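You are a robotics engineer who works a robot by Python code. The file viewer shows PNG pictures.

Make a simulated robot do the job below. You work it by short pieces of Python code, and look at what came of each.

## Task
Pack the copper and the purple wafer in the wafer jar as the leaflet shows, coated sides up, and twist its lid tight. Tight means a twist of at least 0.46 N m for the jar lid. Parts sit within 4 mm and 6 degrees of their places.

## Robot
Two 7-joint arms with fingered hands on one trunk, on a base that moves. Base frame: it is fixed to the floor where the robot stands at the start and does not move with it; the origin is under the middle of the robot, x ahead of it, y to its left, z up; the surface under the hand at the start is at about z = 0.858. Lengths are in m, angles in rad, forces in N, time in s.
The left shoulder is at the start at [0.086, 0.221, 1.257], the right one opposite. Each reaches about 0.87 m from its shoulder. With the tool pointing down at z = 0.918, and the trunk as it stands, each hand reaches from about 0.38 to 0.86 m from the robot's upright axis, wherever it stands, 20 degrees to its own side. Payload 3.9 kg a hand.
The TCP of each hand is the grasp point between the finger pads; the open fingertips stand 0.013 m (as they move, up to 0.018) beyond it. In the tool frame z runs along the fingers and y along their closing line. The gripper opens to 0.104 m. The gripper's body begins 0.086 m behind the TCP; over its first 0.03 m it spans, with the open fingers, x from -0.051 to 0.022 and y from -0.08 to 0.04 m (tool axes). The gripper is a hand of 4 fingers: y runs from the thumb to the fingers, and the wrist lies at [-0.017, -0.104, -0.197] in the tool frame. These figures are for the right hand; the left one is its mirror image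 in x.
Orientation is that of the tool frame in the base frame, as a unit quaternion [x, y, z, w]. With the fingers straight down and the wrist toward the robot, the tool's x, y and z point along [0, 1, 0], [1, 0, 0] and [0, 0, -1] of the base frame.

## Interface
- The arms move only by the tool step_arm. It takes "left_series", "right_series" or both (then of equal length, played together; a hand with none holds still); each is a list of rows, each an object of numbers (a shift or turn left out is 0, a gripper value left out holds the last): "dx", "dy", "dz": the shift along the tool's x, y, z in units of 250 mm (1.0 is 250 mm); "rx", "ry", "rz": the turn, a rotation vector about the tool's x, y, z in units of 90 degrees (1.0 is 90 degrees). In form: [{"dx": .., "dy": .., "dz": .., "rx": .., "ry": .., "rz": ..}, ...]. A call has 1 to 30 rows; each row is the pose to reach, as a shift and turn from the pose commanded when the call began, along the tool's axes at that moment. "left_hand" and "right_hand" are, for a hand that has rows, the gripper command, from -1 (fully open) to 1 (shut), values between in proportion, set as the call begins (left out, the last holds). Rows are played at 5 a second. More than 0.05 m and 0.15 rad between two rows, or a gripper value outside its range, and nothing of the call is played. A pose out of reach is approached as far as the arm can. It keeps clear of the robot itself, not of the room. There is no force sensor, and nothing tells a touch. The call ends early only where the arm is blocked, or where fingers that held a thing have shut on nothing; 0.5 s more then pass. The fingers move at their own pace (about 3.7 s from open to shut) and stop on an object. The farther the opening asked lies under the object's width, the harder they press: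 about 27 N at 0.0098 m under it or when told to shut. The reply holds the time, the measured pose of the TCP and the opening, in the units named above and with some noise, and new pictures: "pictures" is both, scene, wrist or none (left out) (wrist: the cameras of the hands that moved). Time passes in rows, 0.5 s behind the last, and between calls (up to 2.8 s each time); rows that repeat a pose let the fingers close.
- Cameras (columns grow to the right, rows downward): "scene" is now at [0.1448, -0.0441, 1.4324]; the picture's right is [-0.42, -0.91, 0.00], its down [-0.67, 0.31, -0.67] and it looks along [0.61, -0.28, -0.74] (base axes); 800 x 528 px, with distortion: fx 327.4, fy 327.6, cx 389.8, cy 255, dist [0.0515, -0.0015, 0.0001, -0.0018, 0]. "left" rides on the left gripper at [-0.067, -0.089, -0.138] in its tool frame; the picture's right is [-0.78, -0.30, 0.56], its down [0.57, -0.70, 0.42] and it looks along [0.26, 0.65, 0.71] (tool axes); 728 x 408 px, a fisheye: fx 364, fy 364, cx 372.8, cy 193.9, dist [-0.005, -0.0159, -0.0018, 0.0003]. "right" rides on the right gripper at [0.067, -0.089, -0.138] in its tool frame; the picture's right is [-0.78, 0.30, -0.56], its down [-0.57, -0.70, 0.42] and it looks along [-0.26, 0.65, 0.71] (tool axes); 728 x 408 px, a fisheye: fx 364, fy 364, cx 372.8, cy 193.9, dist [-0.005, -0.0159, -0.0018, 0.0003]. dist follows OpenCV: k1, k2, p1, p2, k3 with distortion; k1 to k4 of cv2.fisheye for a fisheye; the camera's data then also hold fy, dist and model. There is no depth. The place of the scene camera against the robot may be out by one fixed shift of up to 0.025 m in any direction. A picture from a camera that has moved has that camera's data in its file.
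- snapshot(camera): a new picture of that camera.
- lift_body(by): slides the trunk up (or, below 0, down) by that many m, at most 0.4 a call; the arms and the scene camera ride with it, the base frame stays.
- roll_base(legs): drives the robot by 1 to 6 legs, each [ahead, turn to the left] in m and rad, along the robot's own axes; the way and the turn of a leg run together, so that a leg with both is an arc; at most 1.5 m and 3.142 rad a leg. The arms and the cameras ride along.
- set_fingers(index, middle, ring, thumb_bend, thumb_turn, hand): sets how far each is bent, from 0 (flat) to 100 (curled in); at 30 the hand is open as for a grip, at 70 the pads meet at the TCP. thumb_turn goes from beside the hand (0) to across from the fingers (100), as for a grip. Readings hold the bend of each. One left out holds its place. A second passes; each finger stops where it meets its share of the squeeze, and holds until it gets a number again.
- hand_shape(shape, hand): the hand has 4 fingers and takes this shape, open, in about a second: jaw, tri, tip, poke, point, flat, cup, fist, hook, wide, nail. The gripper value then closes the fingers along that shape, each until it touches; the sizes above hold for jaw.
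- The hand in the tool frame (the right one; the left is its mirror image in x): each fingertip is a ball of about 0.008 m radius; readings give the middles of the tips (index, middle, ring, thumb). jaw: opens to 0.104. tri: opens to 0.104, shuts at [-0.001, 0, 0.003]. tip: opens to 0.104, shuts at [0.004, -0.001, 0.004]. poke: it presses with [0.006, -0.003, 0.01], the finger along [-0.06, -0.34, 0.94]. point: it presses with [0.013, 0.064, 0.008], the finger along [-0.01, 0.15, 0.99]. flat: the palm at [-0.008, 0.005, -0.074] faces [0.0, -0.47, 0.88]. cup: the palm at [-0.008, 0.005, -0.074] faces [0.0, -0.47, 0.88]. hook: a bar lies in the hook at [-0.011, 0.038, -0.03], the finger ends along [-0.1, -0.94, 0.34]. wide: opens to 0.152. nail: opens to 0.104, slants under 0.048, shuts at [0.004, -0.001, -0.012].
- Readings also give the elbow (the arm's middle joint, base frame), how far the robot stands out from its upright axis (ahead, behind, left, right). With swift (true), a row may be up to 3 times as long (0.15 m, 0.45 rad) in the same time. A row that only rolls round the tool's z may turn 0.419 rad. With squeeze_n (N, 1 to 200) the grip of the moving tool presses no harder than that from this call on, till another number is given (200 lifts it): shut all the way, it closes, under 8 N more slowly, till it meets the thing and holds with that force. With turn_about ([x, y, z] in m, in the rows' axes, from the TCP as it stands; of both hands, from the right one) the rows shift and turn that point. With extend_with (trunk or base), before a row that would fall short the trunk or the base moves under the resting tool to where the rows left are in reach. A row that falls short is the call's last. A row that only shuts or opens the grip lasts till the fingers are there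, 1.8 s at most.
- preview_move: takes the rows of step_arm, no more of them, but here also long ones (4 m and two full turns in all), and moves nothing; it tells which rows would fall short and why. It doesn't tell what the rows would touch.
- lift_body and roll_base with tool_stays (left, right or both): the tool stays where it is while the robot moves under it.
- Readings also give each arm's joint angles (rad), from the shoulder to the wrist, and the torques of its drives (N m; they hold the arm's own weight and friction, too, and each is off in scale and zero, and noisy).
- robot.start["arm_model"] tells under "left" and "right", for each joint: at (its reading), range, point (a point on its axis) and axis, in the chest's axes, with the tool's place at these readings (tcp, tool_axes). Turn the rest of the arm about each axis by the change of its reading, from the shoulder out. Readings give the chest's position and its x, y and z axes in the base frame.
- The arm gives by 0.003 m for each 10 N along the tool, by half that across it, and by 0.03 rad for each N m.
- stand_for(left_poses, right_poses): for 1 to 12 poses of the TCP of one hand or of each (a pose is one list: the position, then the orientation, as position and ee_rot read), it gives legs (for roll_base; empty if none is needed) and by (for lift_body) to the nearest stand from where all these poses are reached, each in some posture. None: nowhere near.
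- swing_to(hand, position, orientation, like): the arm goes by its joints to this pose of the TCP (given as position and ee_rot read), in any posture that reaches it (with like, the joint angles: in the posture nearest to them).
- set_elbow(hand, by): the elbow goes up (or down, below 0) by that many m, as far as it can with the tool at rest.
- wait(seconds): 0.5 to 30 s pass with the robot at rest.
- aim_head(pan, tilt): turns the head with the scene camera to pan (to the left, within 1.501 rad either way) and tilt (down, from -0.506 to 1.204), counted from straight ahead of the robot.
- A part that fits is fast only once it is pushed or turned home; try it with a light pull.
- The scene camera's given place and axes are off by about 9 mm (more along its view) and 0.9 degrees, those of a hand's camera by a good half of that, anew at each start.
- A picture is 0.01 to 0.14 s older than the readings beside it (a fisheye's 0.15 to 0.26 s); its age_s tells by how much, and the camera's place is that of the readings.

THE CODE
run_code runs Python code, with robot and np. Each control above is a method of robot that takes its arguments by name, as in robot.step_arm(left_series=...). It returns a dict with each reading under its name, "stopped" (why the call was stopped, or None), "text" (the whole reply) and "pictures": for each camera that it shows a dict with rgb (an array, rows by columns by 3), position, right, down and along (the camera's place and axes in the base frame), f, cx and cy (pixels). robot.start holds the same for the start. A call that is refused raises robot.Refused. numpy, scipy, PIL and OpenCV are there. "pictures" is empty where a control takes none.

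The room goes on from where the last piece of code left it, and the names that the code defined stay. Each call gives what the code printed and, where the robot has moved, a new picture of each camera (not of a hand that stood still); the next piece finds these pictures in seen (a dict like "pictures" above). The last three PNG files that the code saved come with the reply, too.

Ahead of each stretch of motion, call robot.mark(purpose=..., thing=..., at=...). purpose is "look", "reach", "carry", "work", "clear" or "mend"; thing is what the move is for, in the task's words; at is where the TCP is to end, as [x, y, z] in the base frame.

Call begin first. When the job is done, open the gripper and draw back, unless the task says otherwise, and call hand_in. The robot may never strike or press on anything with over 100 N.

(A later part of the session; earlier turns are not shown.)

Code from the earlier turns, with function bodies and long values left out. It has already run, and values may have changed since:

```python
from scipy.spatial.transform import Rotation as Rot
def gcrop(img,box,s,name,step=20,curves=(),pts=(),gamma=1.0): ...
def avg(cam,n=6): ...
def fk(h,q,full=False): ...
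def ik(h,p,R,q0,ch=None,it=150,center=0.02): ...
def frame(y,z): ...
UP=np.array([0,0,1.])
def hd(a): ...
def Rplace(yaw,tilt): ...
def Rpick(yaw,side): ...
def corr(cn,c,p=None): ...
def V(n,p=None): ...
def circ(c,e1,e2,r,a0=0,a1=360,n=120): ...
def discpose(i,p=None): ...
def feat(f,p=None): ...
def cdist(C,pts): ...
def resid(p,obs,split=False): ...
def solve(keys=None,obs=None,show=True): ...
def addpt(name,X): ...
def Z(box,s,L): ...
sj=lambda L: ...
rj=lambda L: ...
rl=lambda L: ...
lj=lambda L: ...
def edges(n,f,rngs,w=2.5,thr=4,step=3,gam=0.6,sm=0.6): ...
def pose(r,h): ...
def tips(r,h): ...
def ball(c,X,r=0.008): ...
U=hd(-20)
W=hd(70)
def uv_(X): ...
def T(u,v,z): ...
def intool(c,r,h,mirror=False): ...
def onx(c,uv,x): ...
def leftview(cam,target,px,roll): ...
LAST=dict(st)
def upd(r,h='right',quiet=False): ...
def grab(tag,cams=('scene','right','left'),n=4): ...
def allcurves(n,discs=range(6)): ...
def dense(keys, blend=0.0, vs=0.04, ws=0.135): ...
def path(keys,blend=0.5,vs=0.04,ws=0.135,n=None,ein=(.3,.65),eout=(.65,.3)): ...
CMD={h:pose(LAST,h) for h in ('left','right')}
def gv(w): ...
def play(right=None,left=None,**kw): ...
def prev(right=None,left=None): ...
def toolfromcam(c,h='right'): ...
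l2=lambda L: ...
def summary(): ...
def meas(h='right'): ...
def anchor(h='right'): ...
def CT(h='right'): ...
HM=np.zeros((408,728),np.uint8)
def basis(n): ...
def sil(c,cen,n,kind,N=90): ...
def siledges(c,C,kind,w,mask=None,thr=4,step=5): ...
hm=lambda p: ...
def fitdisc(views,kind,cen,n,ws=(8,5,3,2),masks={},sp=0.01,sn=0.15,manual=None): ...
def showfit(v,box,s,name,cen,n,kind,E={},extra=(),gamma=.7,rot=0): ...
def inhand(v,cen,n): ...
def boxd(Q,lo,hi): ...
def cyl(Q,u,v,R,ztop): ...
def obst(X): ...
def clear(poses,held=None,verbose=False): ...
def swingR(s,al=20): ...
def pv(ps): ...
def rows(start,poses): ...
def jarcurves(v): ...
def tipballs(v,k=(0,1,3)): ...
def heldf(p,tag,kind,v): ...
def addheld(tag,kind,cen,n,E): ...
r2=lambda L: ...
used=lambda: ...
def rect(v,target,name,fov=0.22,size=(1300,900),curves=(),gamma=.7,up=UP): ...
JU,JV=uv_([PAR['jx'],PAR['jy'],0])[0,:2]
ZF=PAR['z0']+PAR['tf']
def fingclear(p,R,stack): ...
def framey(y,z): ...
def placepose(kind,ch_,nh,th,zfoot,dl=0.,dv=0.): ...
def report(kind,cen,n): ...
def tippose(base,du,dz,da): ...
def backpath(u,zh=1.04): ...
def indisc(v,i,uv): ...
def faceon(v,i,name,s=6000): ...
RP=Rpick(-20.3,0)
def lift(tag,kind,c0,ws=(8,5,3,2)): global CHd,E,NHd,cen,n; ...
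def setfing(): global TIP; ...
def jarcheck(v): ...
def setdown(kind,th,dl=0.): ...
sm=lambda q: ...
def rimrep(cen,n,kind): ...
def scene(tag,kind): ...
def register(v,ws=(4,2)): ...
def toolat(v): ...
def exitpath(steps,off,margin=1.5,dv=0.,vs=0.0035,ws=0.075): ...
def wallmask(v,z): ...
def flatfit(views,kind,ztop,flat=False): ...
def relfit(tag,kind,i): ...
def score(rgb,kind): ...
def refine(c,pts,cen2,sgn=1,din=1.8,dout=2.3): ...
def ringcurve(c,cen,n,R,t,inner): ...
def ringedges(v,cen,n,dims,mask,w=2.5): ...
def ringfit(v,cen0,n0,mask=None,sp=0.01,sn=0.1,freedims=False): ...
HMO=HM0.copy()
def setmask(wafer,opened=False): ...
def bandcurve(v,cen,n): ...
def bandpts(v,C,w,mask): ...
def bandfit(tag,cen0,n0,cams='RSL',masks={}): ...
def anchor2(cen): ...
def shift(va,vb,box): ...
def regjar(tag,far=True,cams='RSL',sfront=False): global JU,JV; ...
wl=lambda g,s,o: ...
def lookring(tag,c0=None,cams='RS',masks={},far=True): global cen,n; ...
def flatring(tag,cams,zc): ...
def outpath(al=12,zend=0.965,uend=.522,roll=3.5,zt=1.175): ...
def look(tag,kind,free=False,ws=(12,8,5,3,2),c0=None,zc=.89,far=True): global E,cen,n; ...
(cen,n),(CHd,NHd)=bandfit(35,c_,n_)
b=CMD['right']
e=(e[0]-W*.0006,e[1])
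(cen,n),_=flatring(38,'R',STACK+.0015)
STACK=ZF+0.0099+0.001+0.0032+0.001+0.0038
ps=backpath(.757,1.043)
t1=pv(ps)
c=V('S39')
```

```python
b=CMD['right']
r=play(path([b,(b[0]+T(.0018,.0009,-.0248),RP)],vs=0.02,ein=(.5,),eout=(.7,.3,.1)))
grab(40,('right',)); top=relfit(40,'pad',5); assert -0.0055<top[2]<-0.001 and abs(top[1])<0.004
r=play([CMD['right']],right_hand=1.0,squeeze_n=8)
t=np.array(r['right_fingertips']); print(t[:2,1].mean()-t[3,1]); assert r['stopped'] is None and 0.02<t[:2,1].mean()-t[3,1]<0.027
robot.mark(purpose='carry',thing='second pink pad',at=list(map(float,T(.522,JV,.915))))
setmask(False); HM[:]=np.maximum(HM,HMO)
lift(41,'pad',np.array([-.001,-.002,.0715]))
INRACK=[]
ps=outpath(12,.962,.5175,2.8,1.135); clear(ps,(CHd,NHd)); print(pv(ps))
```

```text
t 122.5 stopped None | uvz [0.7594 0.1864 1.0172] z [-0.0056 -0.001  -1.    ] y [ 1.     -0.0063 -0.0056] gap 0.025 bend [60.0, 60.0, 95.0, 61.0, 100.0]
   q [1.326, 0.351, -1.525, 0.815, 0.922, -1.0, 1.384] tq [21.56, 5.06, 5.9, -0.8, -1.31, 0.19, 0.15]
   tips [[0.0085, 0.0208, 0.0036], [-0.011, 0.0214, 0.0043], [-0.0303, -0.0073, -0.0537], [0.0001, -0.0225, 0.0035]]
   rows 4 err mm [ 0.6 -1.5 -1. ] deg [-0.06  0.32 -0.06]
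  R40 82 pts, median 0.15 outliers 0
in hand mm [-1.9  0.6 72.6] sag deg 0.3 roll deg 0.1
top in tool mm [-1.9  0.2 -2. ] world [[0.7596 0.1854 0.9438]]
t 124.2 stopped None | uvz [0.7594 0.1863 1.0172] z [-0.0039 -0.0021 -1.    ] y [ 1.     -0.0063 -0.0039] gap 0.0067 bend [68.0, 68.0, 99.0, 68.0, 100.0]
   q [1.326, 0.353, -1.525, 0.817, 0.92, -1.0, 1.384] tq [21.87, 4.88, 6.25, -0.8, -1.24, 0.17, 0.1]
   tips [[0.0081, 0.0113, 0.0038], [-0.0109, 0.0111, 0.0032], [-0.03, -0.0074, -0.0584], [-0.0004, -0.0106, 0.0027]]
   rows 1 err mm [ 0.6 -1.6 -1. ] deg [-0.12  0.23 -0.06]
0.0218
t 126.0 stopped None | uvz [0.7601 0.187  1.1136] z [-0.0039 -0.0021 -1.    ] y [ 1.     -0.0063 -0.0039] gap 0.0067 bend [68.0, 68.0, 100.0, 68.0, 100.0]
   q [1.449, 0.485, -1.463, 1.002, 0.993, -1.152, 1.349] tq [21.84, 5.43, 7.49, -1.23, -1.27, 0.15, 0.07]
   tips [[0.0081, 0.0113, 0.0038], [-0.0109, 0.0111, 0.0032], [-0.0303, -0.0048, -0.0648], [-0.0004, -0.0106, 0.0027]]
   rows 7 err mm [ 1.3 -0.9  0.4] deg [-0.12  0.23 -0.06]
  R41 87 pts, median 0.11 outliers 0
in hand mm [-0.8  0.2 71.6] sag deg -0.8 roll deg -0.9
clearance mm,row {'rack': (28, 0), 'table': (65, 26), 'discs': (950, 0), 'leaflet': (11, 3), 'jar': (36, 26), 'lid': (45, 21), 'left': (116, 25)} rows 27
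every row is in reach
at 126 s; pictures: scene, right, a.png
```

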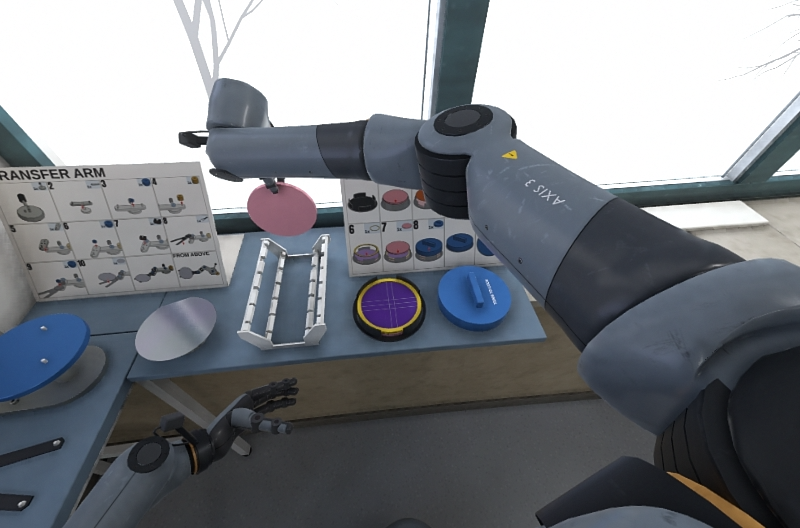

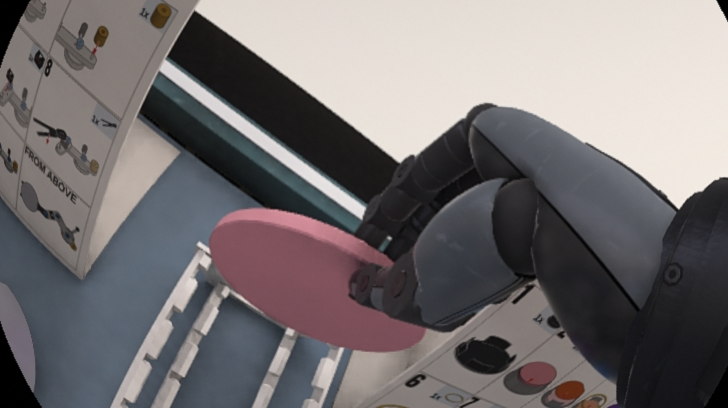

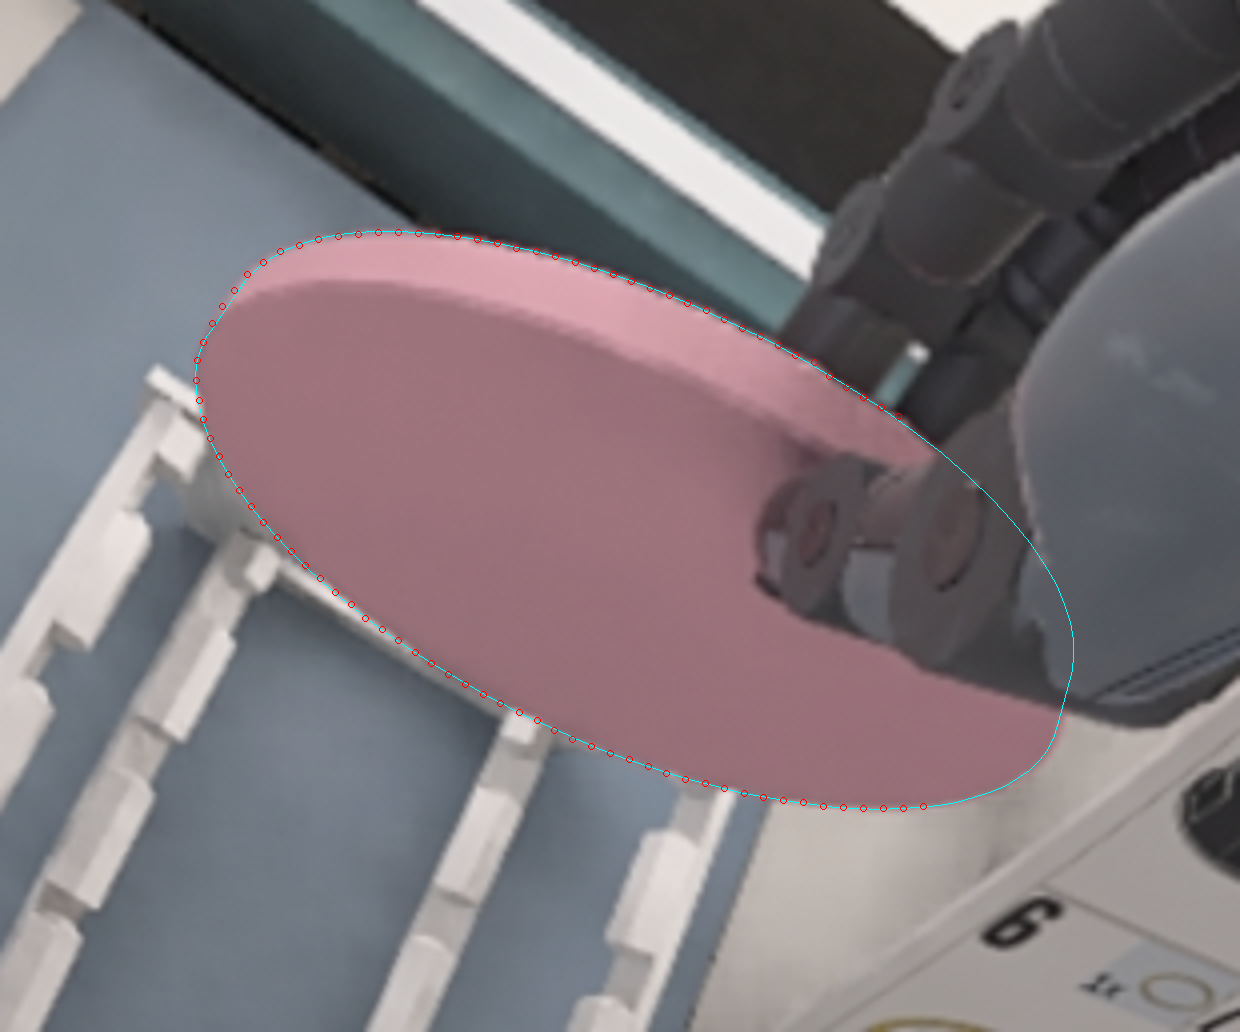

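```python
al=12; Re=swingR(1,al)@Rot.from_euler('z',-1.2,degrees=True).as_matrix()
keys=[CMD['right'],(T(.655,.115,1.125),swingR(.22,al)),(T(.57,0,1.075),swingR(.55,al)),(T(.532,-.038,1.015),swingR(.8,al)),(T(.518,JV,.962),Re)]
ps=path(keys,blend=1.0,eout=(.65,.3,.1)); clear(ps,(CHd,NHd)); t1=pv(ps); print(t1); assert t1=='every row is in reach'
r=play(ps)
CHd,NHd=look(42,'pad',zc=.93,far=False)
```

```text
clearance mm,row {'rack': (22, 0), 'table': (65, 26), 'discs': (950, 0), 'leaflet': (39, 2), 'jar': (36, 26), 'lid': (45, 21), 'left': (115, 24)} rows 27
every row is in reach
t 131.8 stopped None | uvz [ 0.5195 -0.0384  0.96  ] z [ 0.9777 -0.0051 -0.21  ] y [-0.21   -0.0226 -0.9774] gap 0.0072 bend [68.0, 69.0, 100.0, 67.0, 100.0]
   q [1.302, 0.979, -2.231, 2.196, 0.178, -1.314, -0.674] tq [12.17, 3.9, 5.56, 3.03, -0.95, -0.68, 0.07]
   tips [[0.0081, 0.0113, 0.0038], [-0.0105, 0.0093, 0.0032], [-0.0303, -0.0048, -0.0648], [-0.0004, -0.0106, 0.0027]]
   rows 27 err mm [ 1.5 -0.8 -2. ] deg [-0.15  0.12 -0.07]
 jar at 0.5916 -0.0375 rms 0.24
tool [ 0.5199 -0.0377  0.9628] minus cmd mm [ 1.9 -0.1  0.8] {'table': 66.9, 'plate': 66.9, 'stack': 53.7}
  R42 84 pts, median 0.12 outliers 0
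in hand mm [-2.2  0.7 70.6] sag deg 0.9 roll deg -3.4
centre off jar mm [-2.8  1.6 66.8] tilt,roll [12.9 -2.2] foot [-5.7  2.4 45.5] near [-1.9  1.1 78.8]
  R42 86 pts, median 0.18 outliers 0
  S42 23 pts, median 0.32 outliers 0
centre off jar mm [-3.8  1.6 67.6] tilt,roll [13.  -2.1] foot [-6.8  2.4 46.1] near [-3.   1.1 79.7]
at 132 s; pictures: scene, right, a.png, b.png, c.png
```

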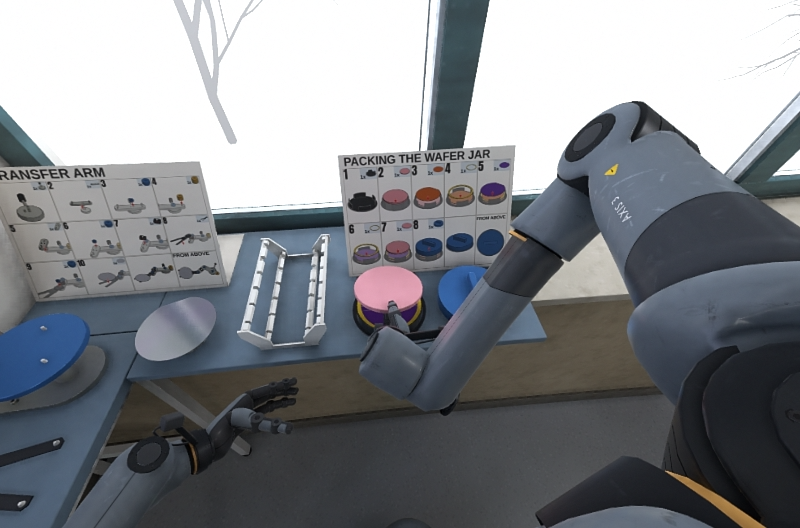

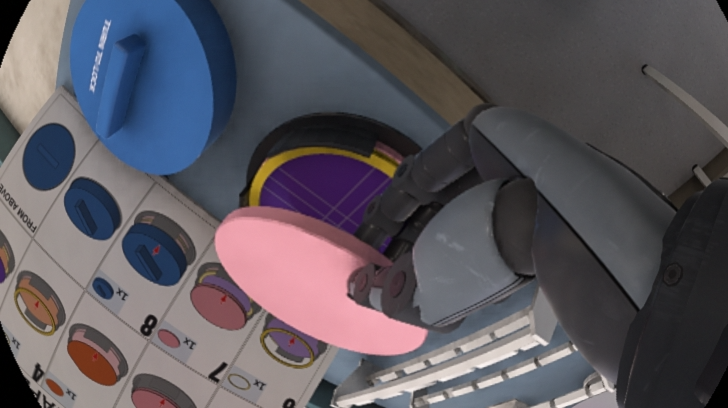

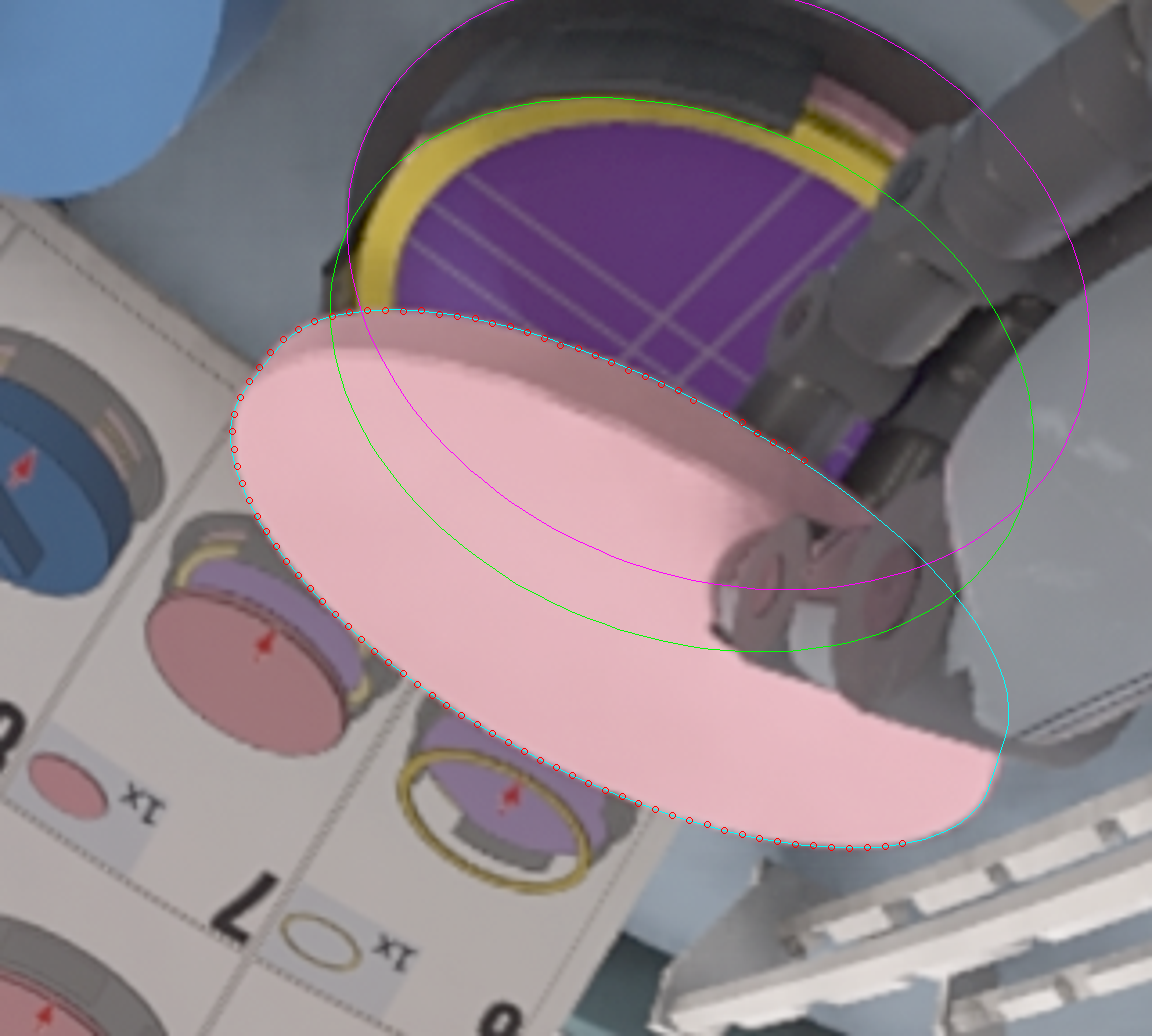

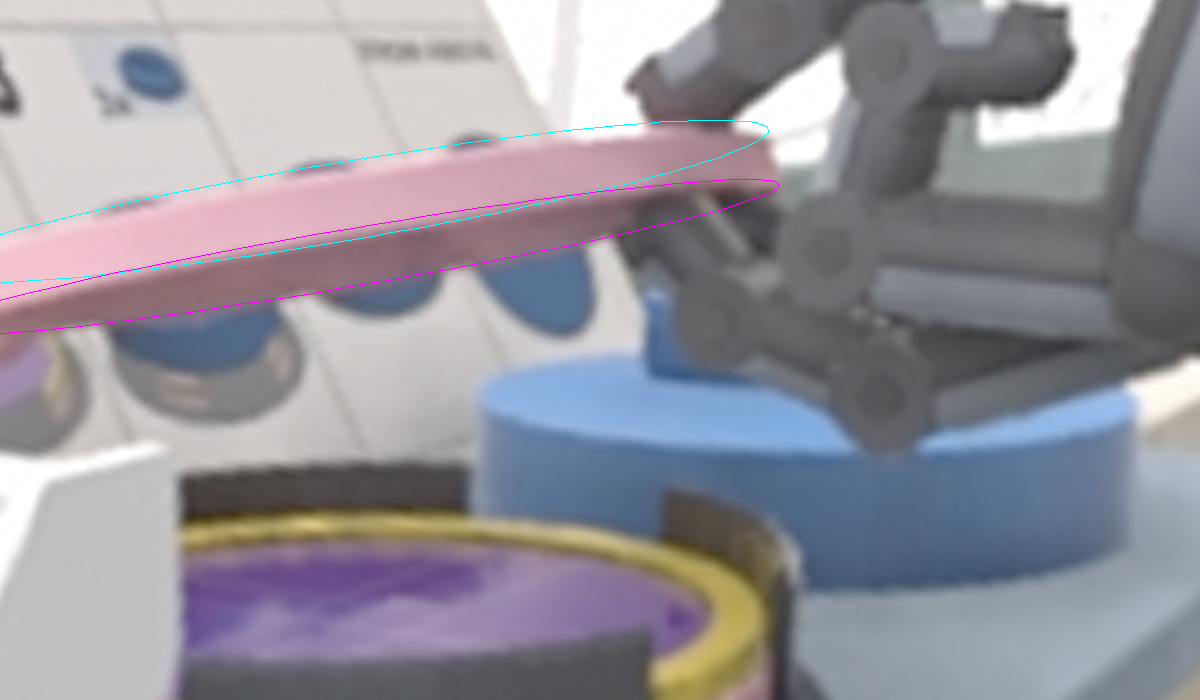

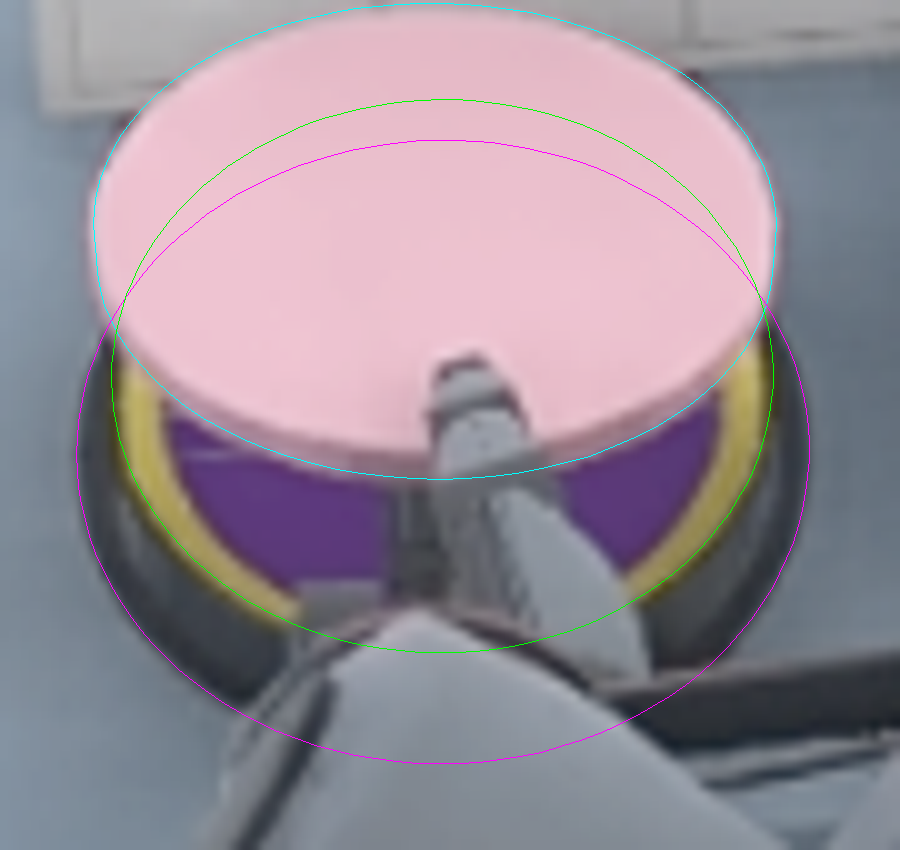

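```python
anchor2(T(JU-.0032,JV+.0016,STACK+.067)); setfing()
e=placepose('pad',CHd,NHd,11.3,STACK+.0012,-.0021); m=placepose('pad',CHd,NHd,11.8,STACK+.022,-.0032); print(fingclear(*e,STACK))
assert min(fingclear(*e,STACK).values())>2
r=play(path([CMD['right'],m,e],vs=0.013,blend=.4,ein=(.5,),eout=(.7,.45,.25,.1)))
look(43,'pad',far=False); rimrep(cen,n,'pad')
```

```text
anchor shift mm [ 1.4 -0.3  0.9]
{'table': np.float64(16.4), 'plate': np.float64(18.9), 'stack': np.float64(5.7)}
t 133.5 stopped None | uvz [ 0.522  -0.0408  0.9141] z [ 0.9825 -0.0029 -0.1865] y [-0.1863 -0.0604 -0.9806] gap 0.0072 bend [68.0, 68.0, 100.0, 67.0, 100.0]
   q [1.159, 0.888, -2.19, 2.028, 0.122, -1.319, -0.686] tq [12.22, 4.0, 4.99, 3.0, -1.0, -0.62, 0.05]
   tips [[0.0081, 0.0113, 0.0038], [-0.0106, 0.0112, 0.0026], [-0.0303, -0.0048, -0.0648], [-0.0004, -0.0106, 0.0027]]
   rows 7 err mm [-0.5 -1.6 -0.5] deg [-0.06  0.3   0.04]
 jar at 0.5921 -0.0378 rms 0.46
tool [ 0.5231 -0.0397  0.9144] minus cmd mm [ 0.6 -0.5 -0.2] {'table': 16.3, 'plate': 18.9, 'stack': 5.6}
  R43 85 pts, median 0.11 outliers 0
in hand mm [-2.1  0.7 70.7] sag deg 0.6 roll deg -1.8
centre off jar mm [ 0.4 -0.2 20.1] tilt,roll [11.2  1.6] foot [-2.  -0.8  0.8] near [ 0.9  0.1 29.9]
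  R43 85 pts, median 0.16 outliers 0
  S43 23 pts, median 0.2 outliers 0
centre off jar mm [-0.1 -0.2 20.4] tilt,roll [11.3  1.7] foot [-2.5 -0.8  1.1] near [ 0.4  0.1 30.4]
-160 r 73.8 over wall top 19.2 | -135 r 74.3 over wall top 16.6 | -108 r 74.8 over wall top 11.3 | -72 r 74.7 over wall top 2.3 | -45 r 74.0 over wall top -4.0 | -18 r 73.0 over wall top -8.4 | 18 r 72.6 over wall top -9.7 | 45 r 73.0 over wall top -7.0 | 72 r 73.8 over wall top -1.7 | 108 r 74.4 over wall top 7.2 | 135 r 74.2 over wall top 13.6 | 160 r 73.8 over wall top 17.7 |
at 134 s; pictures: scene, right, a.png, b.png, c.png
```

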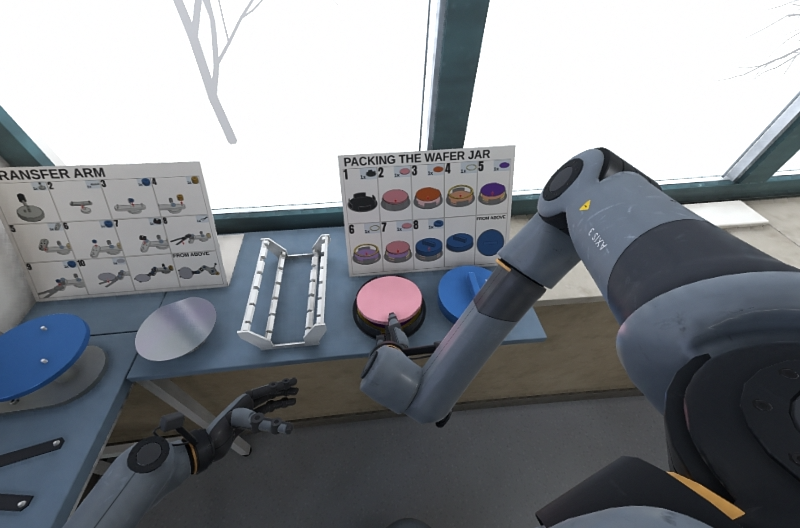

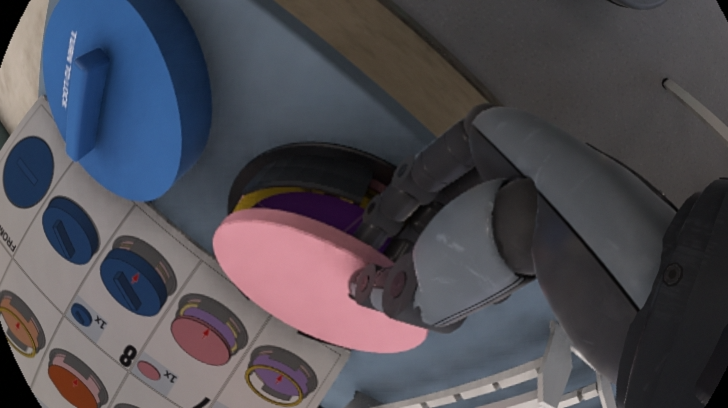

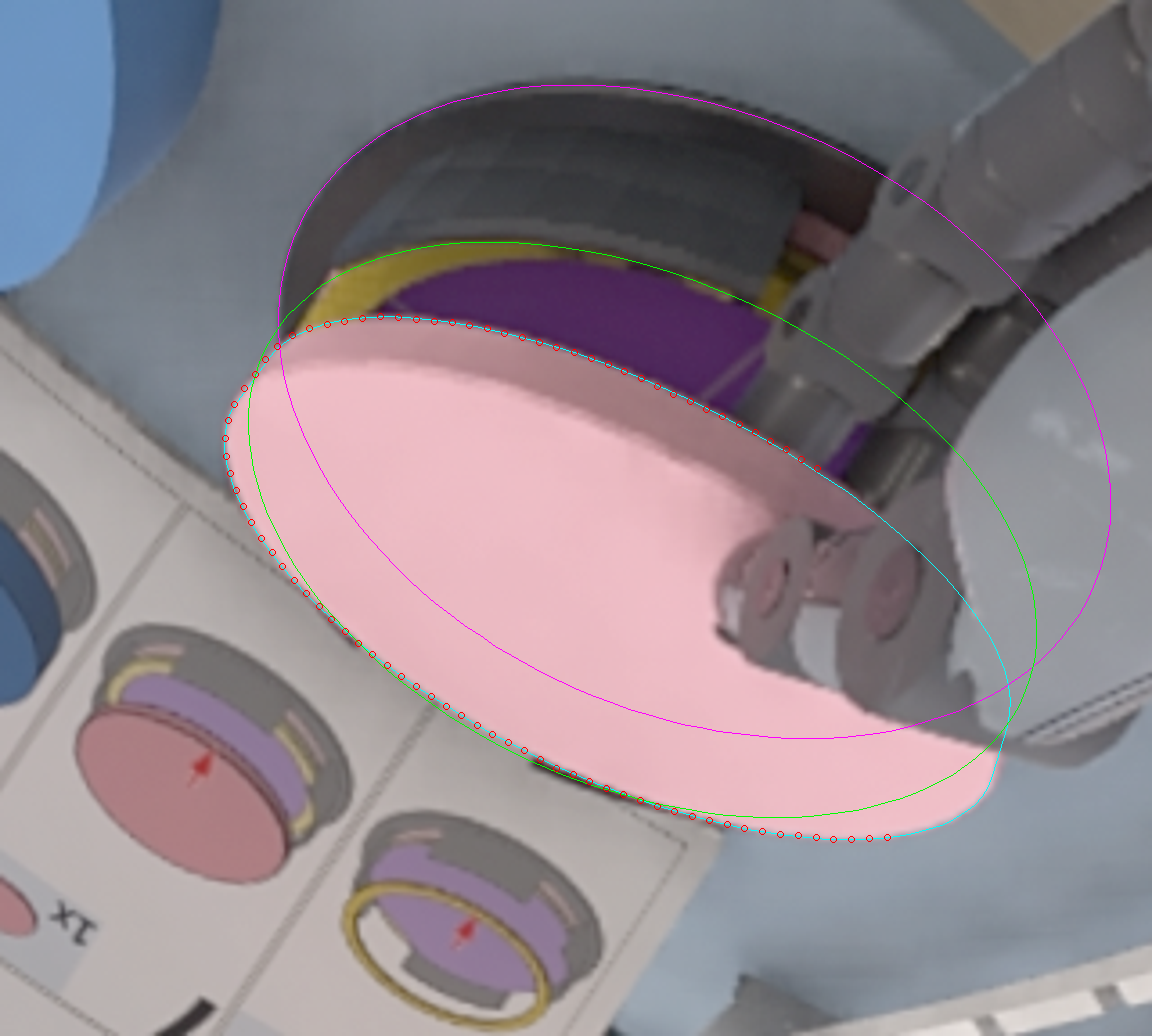

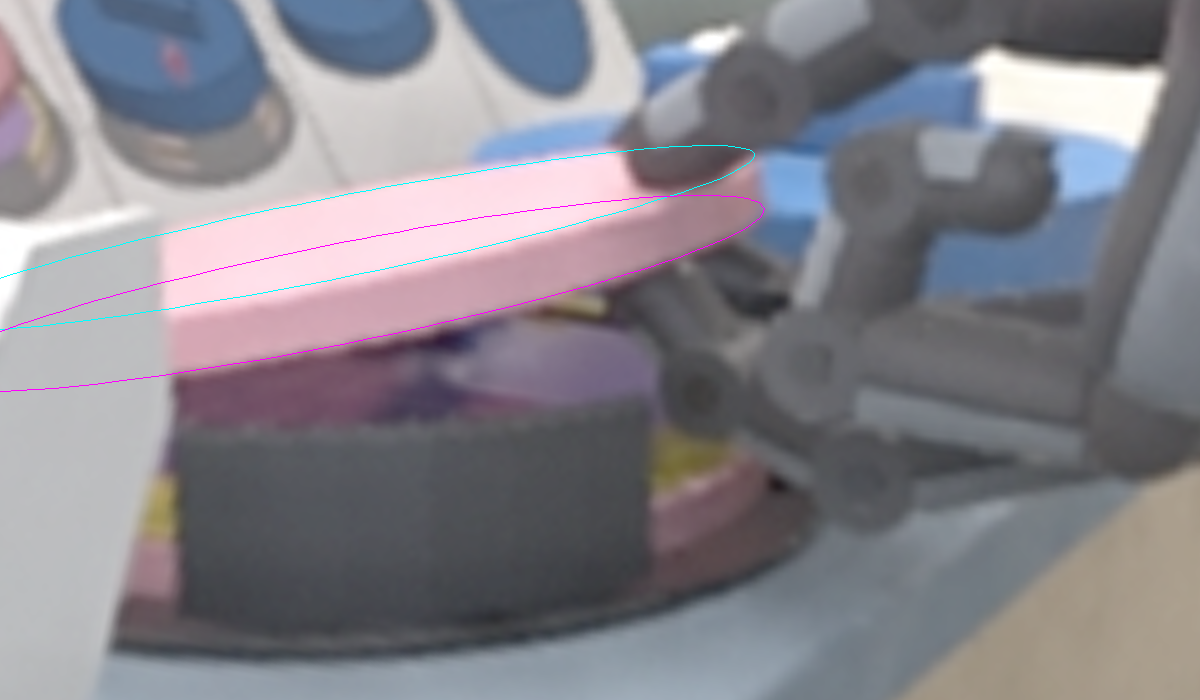

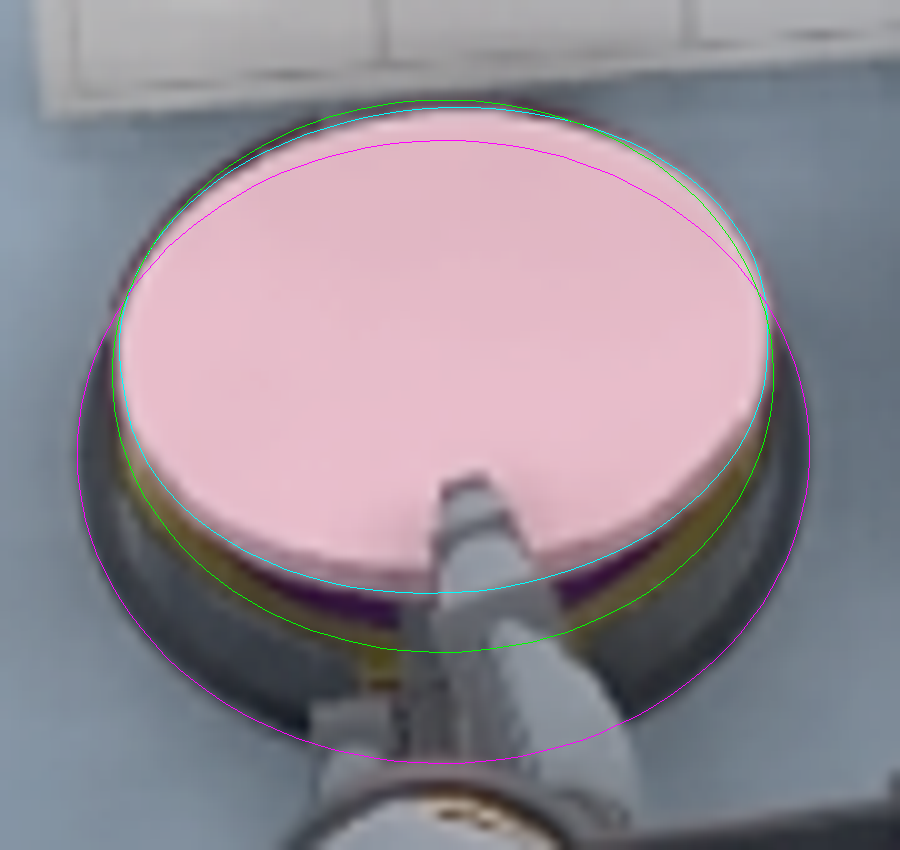

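```python
print(CMD['right'], uv_(CMD['right'][0]))
print({k:v for k,v in LAST.items() if k not in ('pictures','text')})
```

```text
(array([ 0.4776, -0.2155,  0.9146]), array([[-0.3345, -0.1906,  0.9229],
       [-0.9406,  0.0062, -0.3396],
       [ 0.059 , -0.9817, -0.1813]])) [[ 0.5225 -0.0392  0.9146]]
{'stopped': None, 'clock': 133.5, 'left_position': [0.429, 0.0265, 0.8594], 'left_ee_rot': [0.447, 0.617, -0.61, 0.217], 'left_finger_gap': 0.1039, 'left_shape': 'jaw', 'left_bend': [30.0, 30.0, 30.0, 30.0, 98.0], 'left_fingertips': [[-0.0127, 0.0595, 0.0031], [0.0112, 0.0602, 0.0042], [0.0357, 0.0604, 0.0001], [-0.0002, -0.0601, 0.0007]], 'left_joint angles': [0.049, 0.593, -0.641, 1.621, 1.627, -0.665, 0.609], 'left_joint torques': [7.44, 2.7, 4.15, 7.64, 0.04, 0.13, -0.18], 'left_elbow': [0.1085, 0.3697, 1.102], 'right_position': [0.4766, -0.2169, 0.9141], 'right_ee_rot': [-0.46, 0.618, -0.534, 0.349], 'right_finger_gap': 0.0072, 'right_shape': 'tri', 'right_bend': [68.0, 68.0, 100.0, 67.0, 100.0], 'right_fingertips': [[0.0081, 0.0113, 0.0038], [-0.0106, 0.0112, 0.0026], [-0.0303, -0.0048, -0.0648], [-0.0004, -0.0106, 0.0027]], 'right_joint angles': [1.159, 0.888, -2.19, 2.028, 0.122, -1.319, -0.686], 'right_joint torques': [12.22, 4.0, 4.99, 3.0, -1.0, -0.62, 0.05], 'right_elbow': [0.3143, -0.3897, 1.2921], 'trunk travel left (down, up)': [-0.802, 0.138], 'robot x, y, heading': [-0.0009, -0.0014, -0.002], 'stands out': [0.502, 0.235, 0.45, 0.466], 'chest position': [0.0003, 0.0005, 1.3496], 'chest axes': [[1.0, 0.0, -0.0002], [0.0, 1.0, -0.0001], [0.0002, 0.0001, 1.0]], 'head pan, tilt': [-0.436, 0.834], 'arm_model': {'left': {'at': [0.93061, 0.9807, -0.69516, 2.16299, 0.86027, -1.64445, 1.12225], 'range': [[-1.15192, 2.96706], [-0.40143, 2.56563], [-2.56563, 2.56563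], [0.03491, 2.51327], [-2.86234, 2.86234], [-2.00713, 2.00713], [-3.00197, 3.00197]], 'point': [[0.0698, 0.1536, 0.0001], [0.0863, 0.2207, 0.008], [0.1403, 0.2847, -0.0144], [0.2898, 0.4167, -0.0602], [0.351, 0.3272, -0.0282], [0.4651, 0.1457, 0.0791], [0.4982, 0.1456, 0.0352]], 'axis': [[0.0, -0.9554, -0.2955], [0.5973, -0.2369, 0.7662], [-0.6233, -0.7384, 0.2575], [0.0051, -0.3331, -0.9429], [-0.301, 0.8986, -0.3191], [-0.7196, -0.4337, -0.5424], [-0.602, 0.0001, 0.7985]], 'slides': [False, False, False, False, False, False, False], 'tcp': [0.5696, 0.1288, -0.1174], 'tool_axes': [[0.0, 1.0, -0.0001], [1.0, 0.0, 0.0002], [0.0002, -0.0001, -1.0]]}, 'right': {'at': [0.6744, 2.0382, -0.76986, 2.37243, 1.30463, -0.75957, 0.93707], 'range': [[-1.15192, 2.96706], [-0.40143, 2.56563], [-2.56563, 2.56563], [0.03491, 2.51327], [-2.86234, 2.86234], [-2.00713, 2.00713], [-3.00197, 3.00197]], 'point': [[0.0698, -0.1535, 0.0001], [0.0826, -0.2216, 0.0044], [0.0736, -0.3, 0.0405], [0.082, -0.487, 0.1232], [0.1842, -0.4482, 0.0944], [0.4006, -0.3564, 0.047], [0.4337, -0.3563, 0.0031]], 'axis': [[0.0, -0.9553, 0.2956], [-0.781, -0.1846, -0.5967], [-0.1041, -0.9035, 0.4158], [0.1014, 0.4062, 0.9081], [0.763, 0.5541, -0.333], [0.6426, -0.5942, 0.4837], [0.6016, 0.0003, -0.7988]], 'slides': [False, False, False, False, False, False, False], 'tcp': [0.505, -0.3394, -0.1496], 'tool_axes': [[0.0018, 1.0, 0.0017], [1.0, -0.0018, -0.0003], [-0.0003, 0.0017, -1.0]]}}, "left joints allow a turn about the tool's z of": [1.222, -2.094], "right joints allow a turn about the tool's z of": [3.84, -1.745]}
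at 134 s; pictures: none, as the robot has not moved
```

```python
b=CMD['right']; e=tippose(b,.0008,-.003,-1.0)
play(path([b,e],ein=(),eout=(1,.5)))
upd(robot.set_fingers(thumb_bend=54,hand='right')); setfing()
print(LAST['right_fingertips'],LAST['right_bend'])
look(44,'pad',far=False)
```

```text
t 134.5 stopped None | uvz [ 0.5227 -0.0405  0.9092] z [ 0.9852 -0.0033 -0.1714] y [-0.1713 -0.0607 -0.9834] gap 0.0073 bend [68.0, 69.0, 100.0, 67.0, 100.0]
   q [1.147, 0.874, -2.194, 2.009, 0.108, -1.33, -0.675] tq [12.88, 5.14, 5.13, 2.22, -0.72, -0.59, -0.01]
   tips [[0.0081, 0.0113, 0.0038], [-0.0111, 0.0096, 0.0028], [-0.0303, -0.0048, -0.0648], [-0.0004, -0.0106, 0.0027]]
   rows 2 err mm [-0.5 -1.3 -2.3] deg [-0.07  0.42  0.02]
t 135.7 stopped None | uvz [ 0.5243 -0.0407  0.9084] z [ 0.9853 -0.0054 -0.1709] y [-0.1709 -0.0625 -0.9833] gap 0.0261 bend [69.0, 69.0, 100.0, 60.0, 100.0]
   q [1.148, 0.874, -2.194, 2.007, 0.108, -1.33, -0.677] tq [12.24, 4.03, 5.06, 2.94, -0.93, -0.64, 0.03]
   tips [[0.0082, 0.0112, 0.0024], [-0.0111, 0.0096, 0.0028], [-0.0303, -0.0048, -0.0648], [-0.0028, -0.0286, 0.0029]]
[[0.0082, 0.0112, 0.0024], [-0.0111, 0.0096, 0.0028], [-0.0303, -0.0048, -0.0648], [-0.0028, -0.0286, 0.0029]] [69.0, 69.0, 100.0, 60.0, 100.0]
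 jar at 0.5925 -0.0378 rms 0.41
tool [ 0.5241 -0.0394  0.9109] minus cmd mm [ 1.  -0.2 -0.7] {'table': 12.1, 'plate': 14.9, 'stack': 1.7}
  R44 87 pts, median 0.19 outliers 0
in hand mm [-3.4 -0.9 70. ] sag deg 1.4 roll deg -3.8
centre off jar mm [ 0.7  1.2 19.3] tilt,roll [11.1 -0.3] foot [-1.6  1.3  0.3] near [ 1.2  1.1 29. ]
  R44 87 pts, median 0.18 outliers 0
  S44 23 pts, median 0.19 outliers 0
centre off jar mm [ 0.4  1.2 19.5] tilt,roll [11.1 -0.3] foot [-1.9  1.3  0.4] near [ 0.9  1.1 29.2]
at 136 s; pictures: scene, right, a.png, b.png, c.png
```

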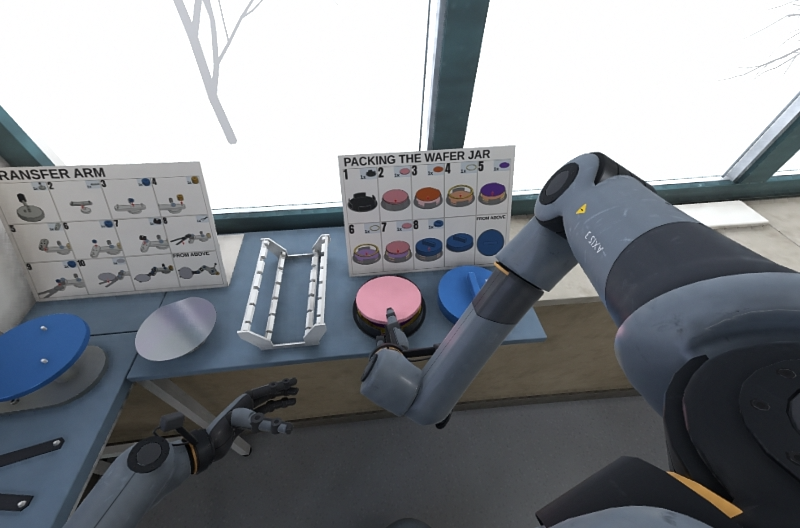

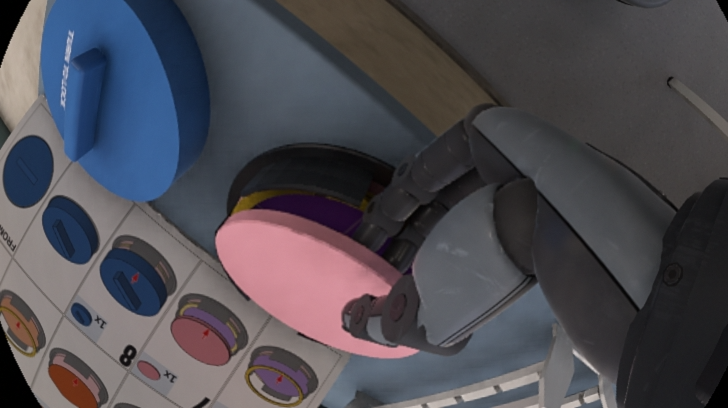

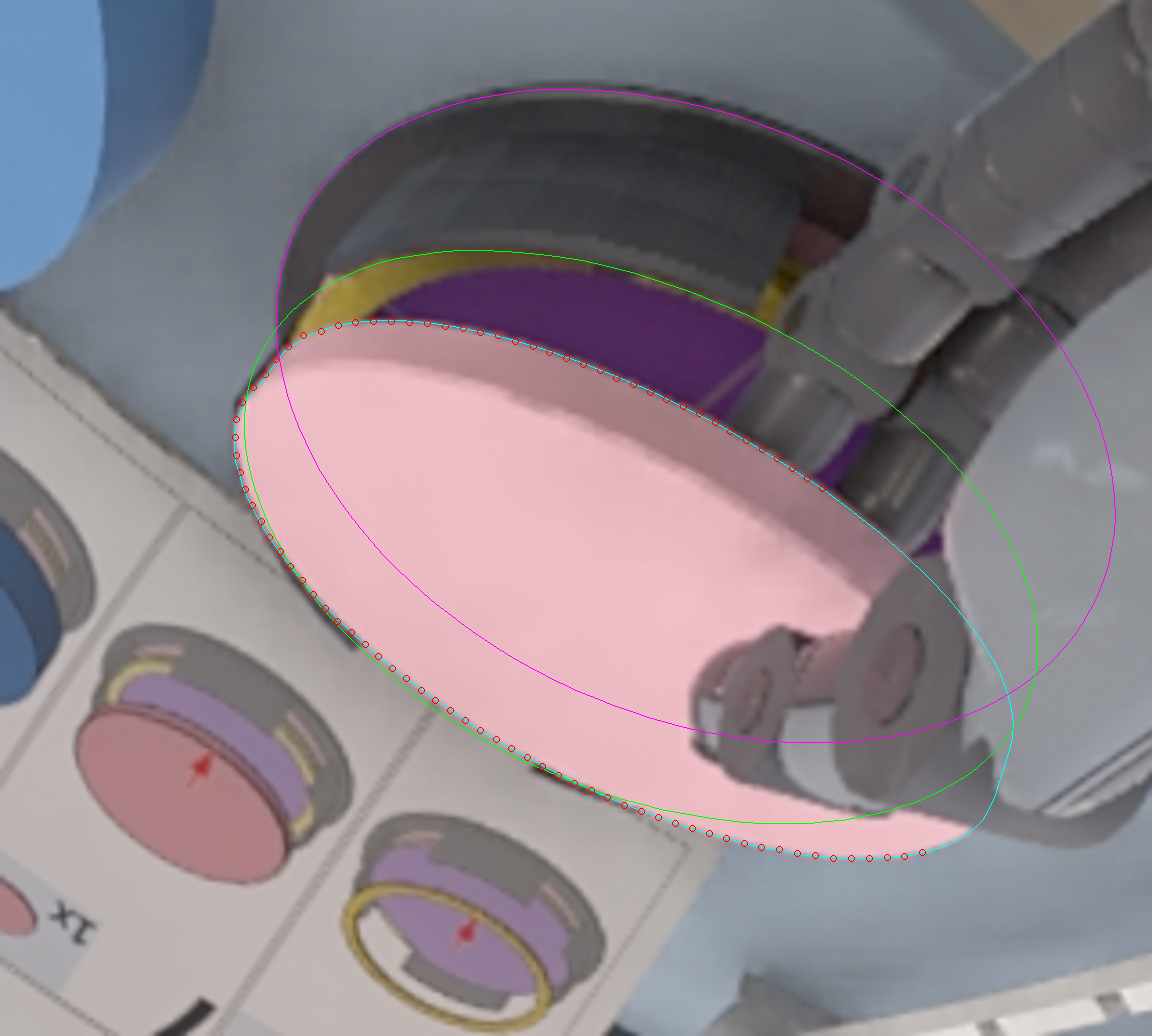

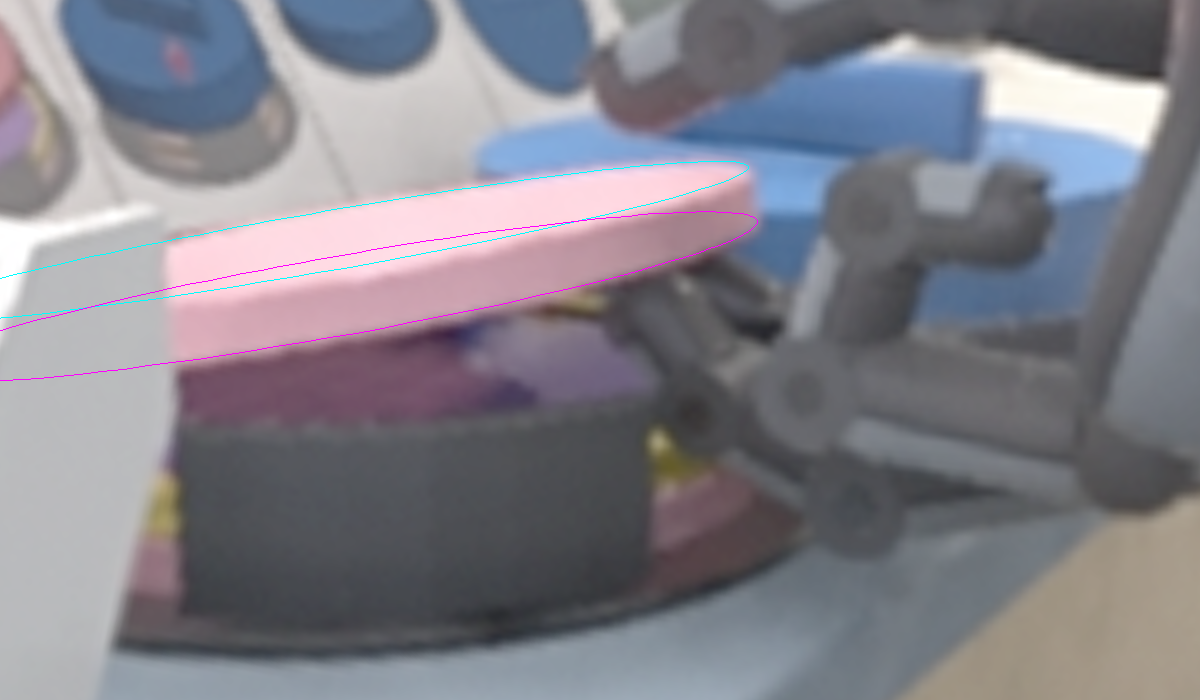

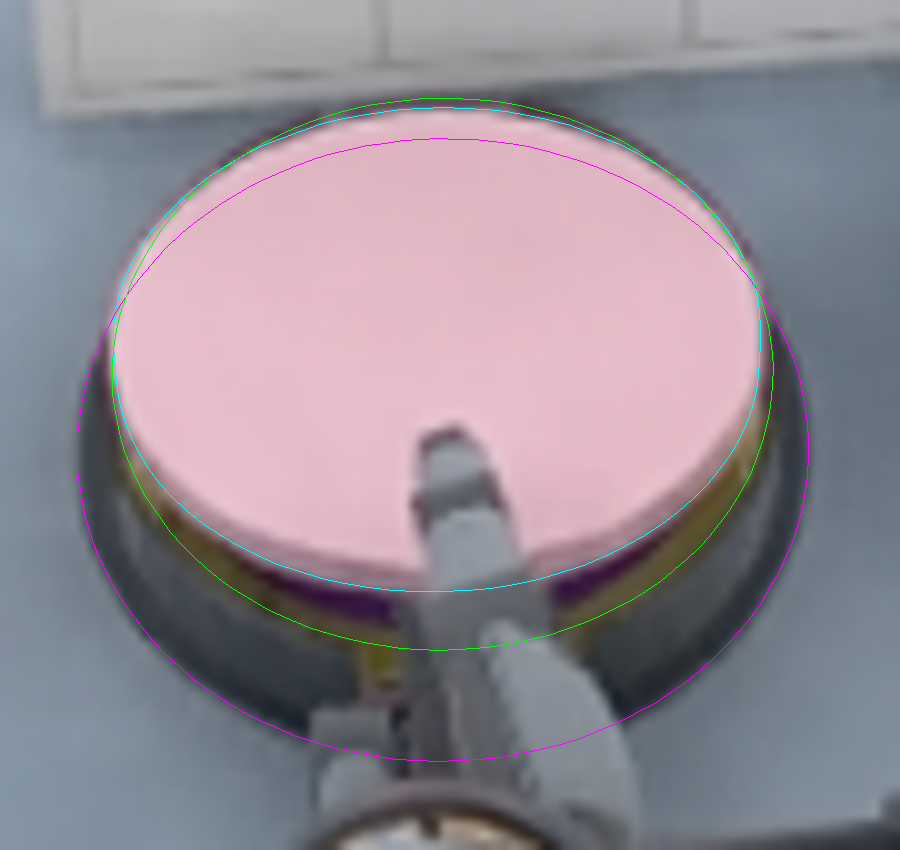

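```python
ps=exitpath([(-.002,15),(-.005,30),(-.0095,33),(-.015,33),(-.021,33)],off=T(.0009,-.0003,-.0004),margin=1.2,dv=-.0005)
pv(ps)
robot.mark(purpose='clear',thing='second pink pad',at=[float(x) for x in ps[-1][0]])
play(ps)
grab(45); regjar(45,far=False,cams='RL')
c=flatfit(['R45'],'pad',STACK+.0096)
rect('L45',T(.56,JV,.885),'b.png',0.26,(1200,700),[circ(T(JU,JV,STACK+.0096),U,W,.0746)],gamma=.6)
rect('R45',T(JU,JV,.885),'a.png',0.5,(1100,900),[circ(T(JU,JV,STACK+.0096),U,W,.0746)],gamma=.6)
rect('S45',T(JU,JV,.885),'c.png',0.16,(900,900),[circ(T(JU,JV,STACK+.0096),U,W,.0746)],gamma=.6)
```

```text
[-66.6  -0.9  18.9] 11.0 {'table': 12.7, 'plate': 15.9, 'stack': 1.6}
[-67.1  -0.9  17.2] 15.0 {'table': 13.6, 'plate': 16.6, 'stack': 1.1}
[-67.6  -1.   15.5] 19.0 {'table': 14.7, 'plate': 17.0, 'stack': 0.9}
[-68.2  -1.1  14. ] 23.0 {'table': 15.9, 'plate': 17.6, 'stack': 1.1}
[-68.9  -1.1  12.7] 27.0 {'table': 17.4, 'plate': 17.5, 'stack': 1.8}
[-69.7  -1.2  11.5] 31.0 {'table': 19.2, 'plate': 17.3, 'stack': 1.8}
[-70.5  -1.3  10.4] 35.0 {'table': 19.9, 'plate': 17.2, 'stack': 1.5}
[-71.9  -1.3   9.2] 39.0 {'table': 19.8, 'plate': 17.0, 'stack': 1.5}
[-75.3  -1.3   8. ] 42.0 {'table': 19.2, 'plate': 16.6, 'stack': 1.4}
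[-78.3  -1.3   6.6] 42.0 {'table': 17.9, 'plate': 16.0, 'stack': 0.8}
[-81.3  -1.3   5.2] 42.0 {'table': 16.5, 'plate': 15.6, 'stack': 1.2}
[-84.3  -1.3   4. ] 42.0 {'table': 15.3, 'plate': 15.0, 'stack': 2.9}
[-87.3  -1.3   2.7] 42.0 {'table': 14.0, 'plate': 14.8, 'stack': 5.4}
t 138.7 stopped None | uvz [ 0.5068 -0.0413  0.8937] z [ 0.7384 -0.0075 -0.6743] y [-0.6735 -0.0576 -0.7369] gap 0.0267 bend [69.0, 69.0, 100.0, 60.0, 100.0]
   q [1.346, 1.009, -2.14, 2.087, 0.801, -0.885, -1.112] tq [13.57, 4.96, 6.5, 2.15, -0.63, -0.28, 0.03]
   tips [[0.0082, 0.0112, 0.0024], [-0.0111, 0.0096, 0.0028], [-0.0303, -0.0048, -0.0648], [-0.0035, -0.029, 0.0031]]
   rows 13 err mm [-1.7 -1.6 -0.3] deg [-0.19 -0.05 -0.21]
 jar at 0.5924 -0.038 rms 0.67
pad ['R45'] off centre mm [-1.7 -0.3] 67 pts, median px 0.21
at 139 s; pictures: scene, right, b.png, a.png, c.png
```

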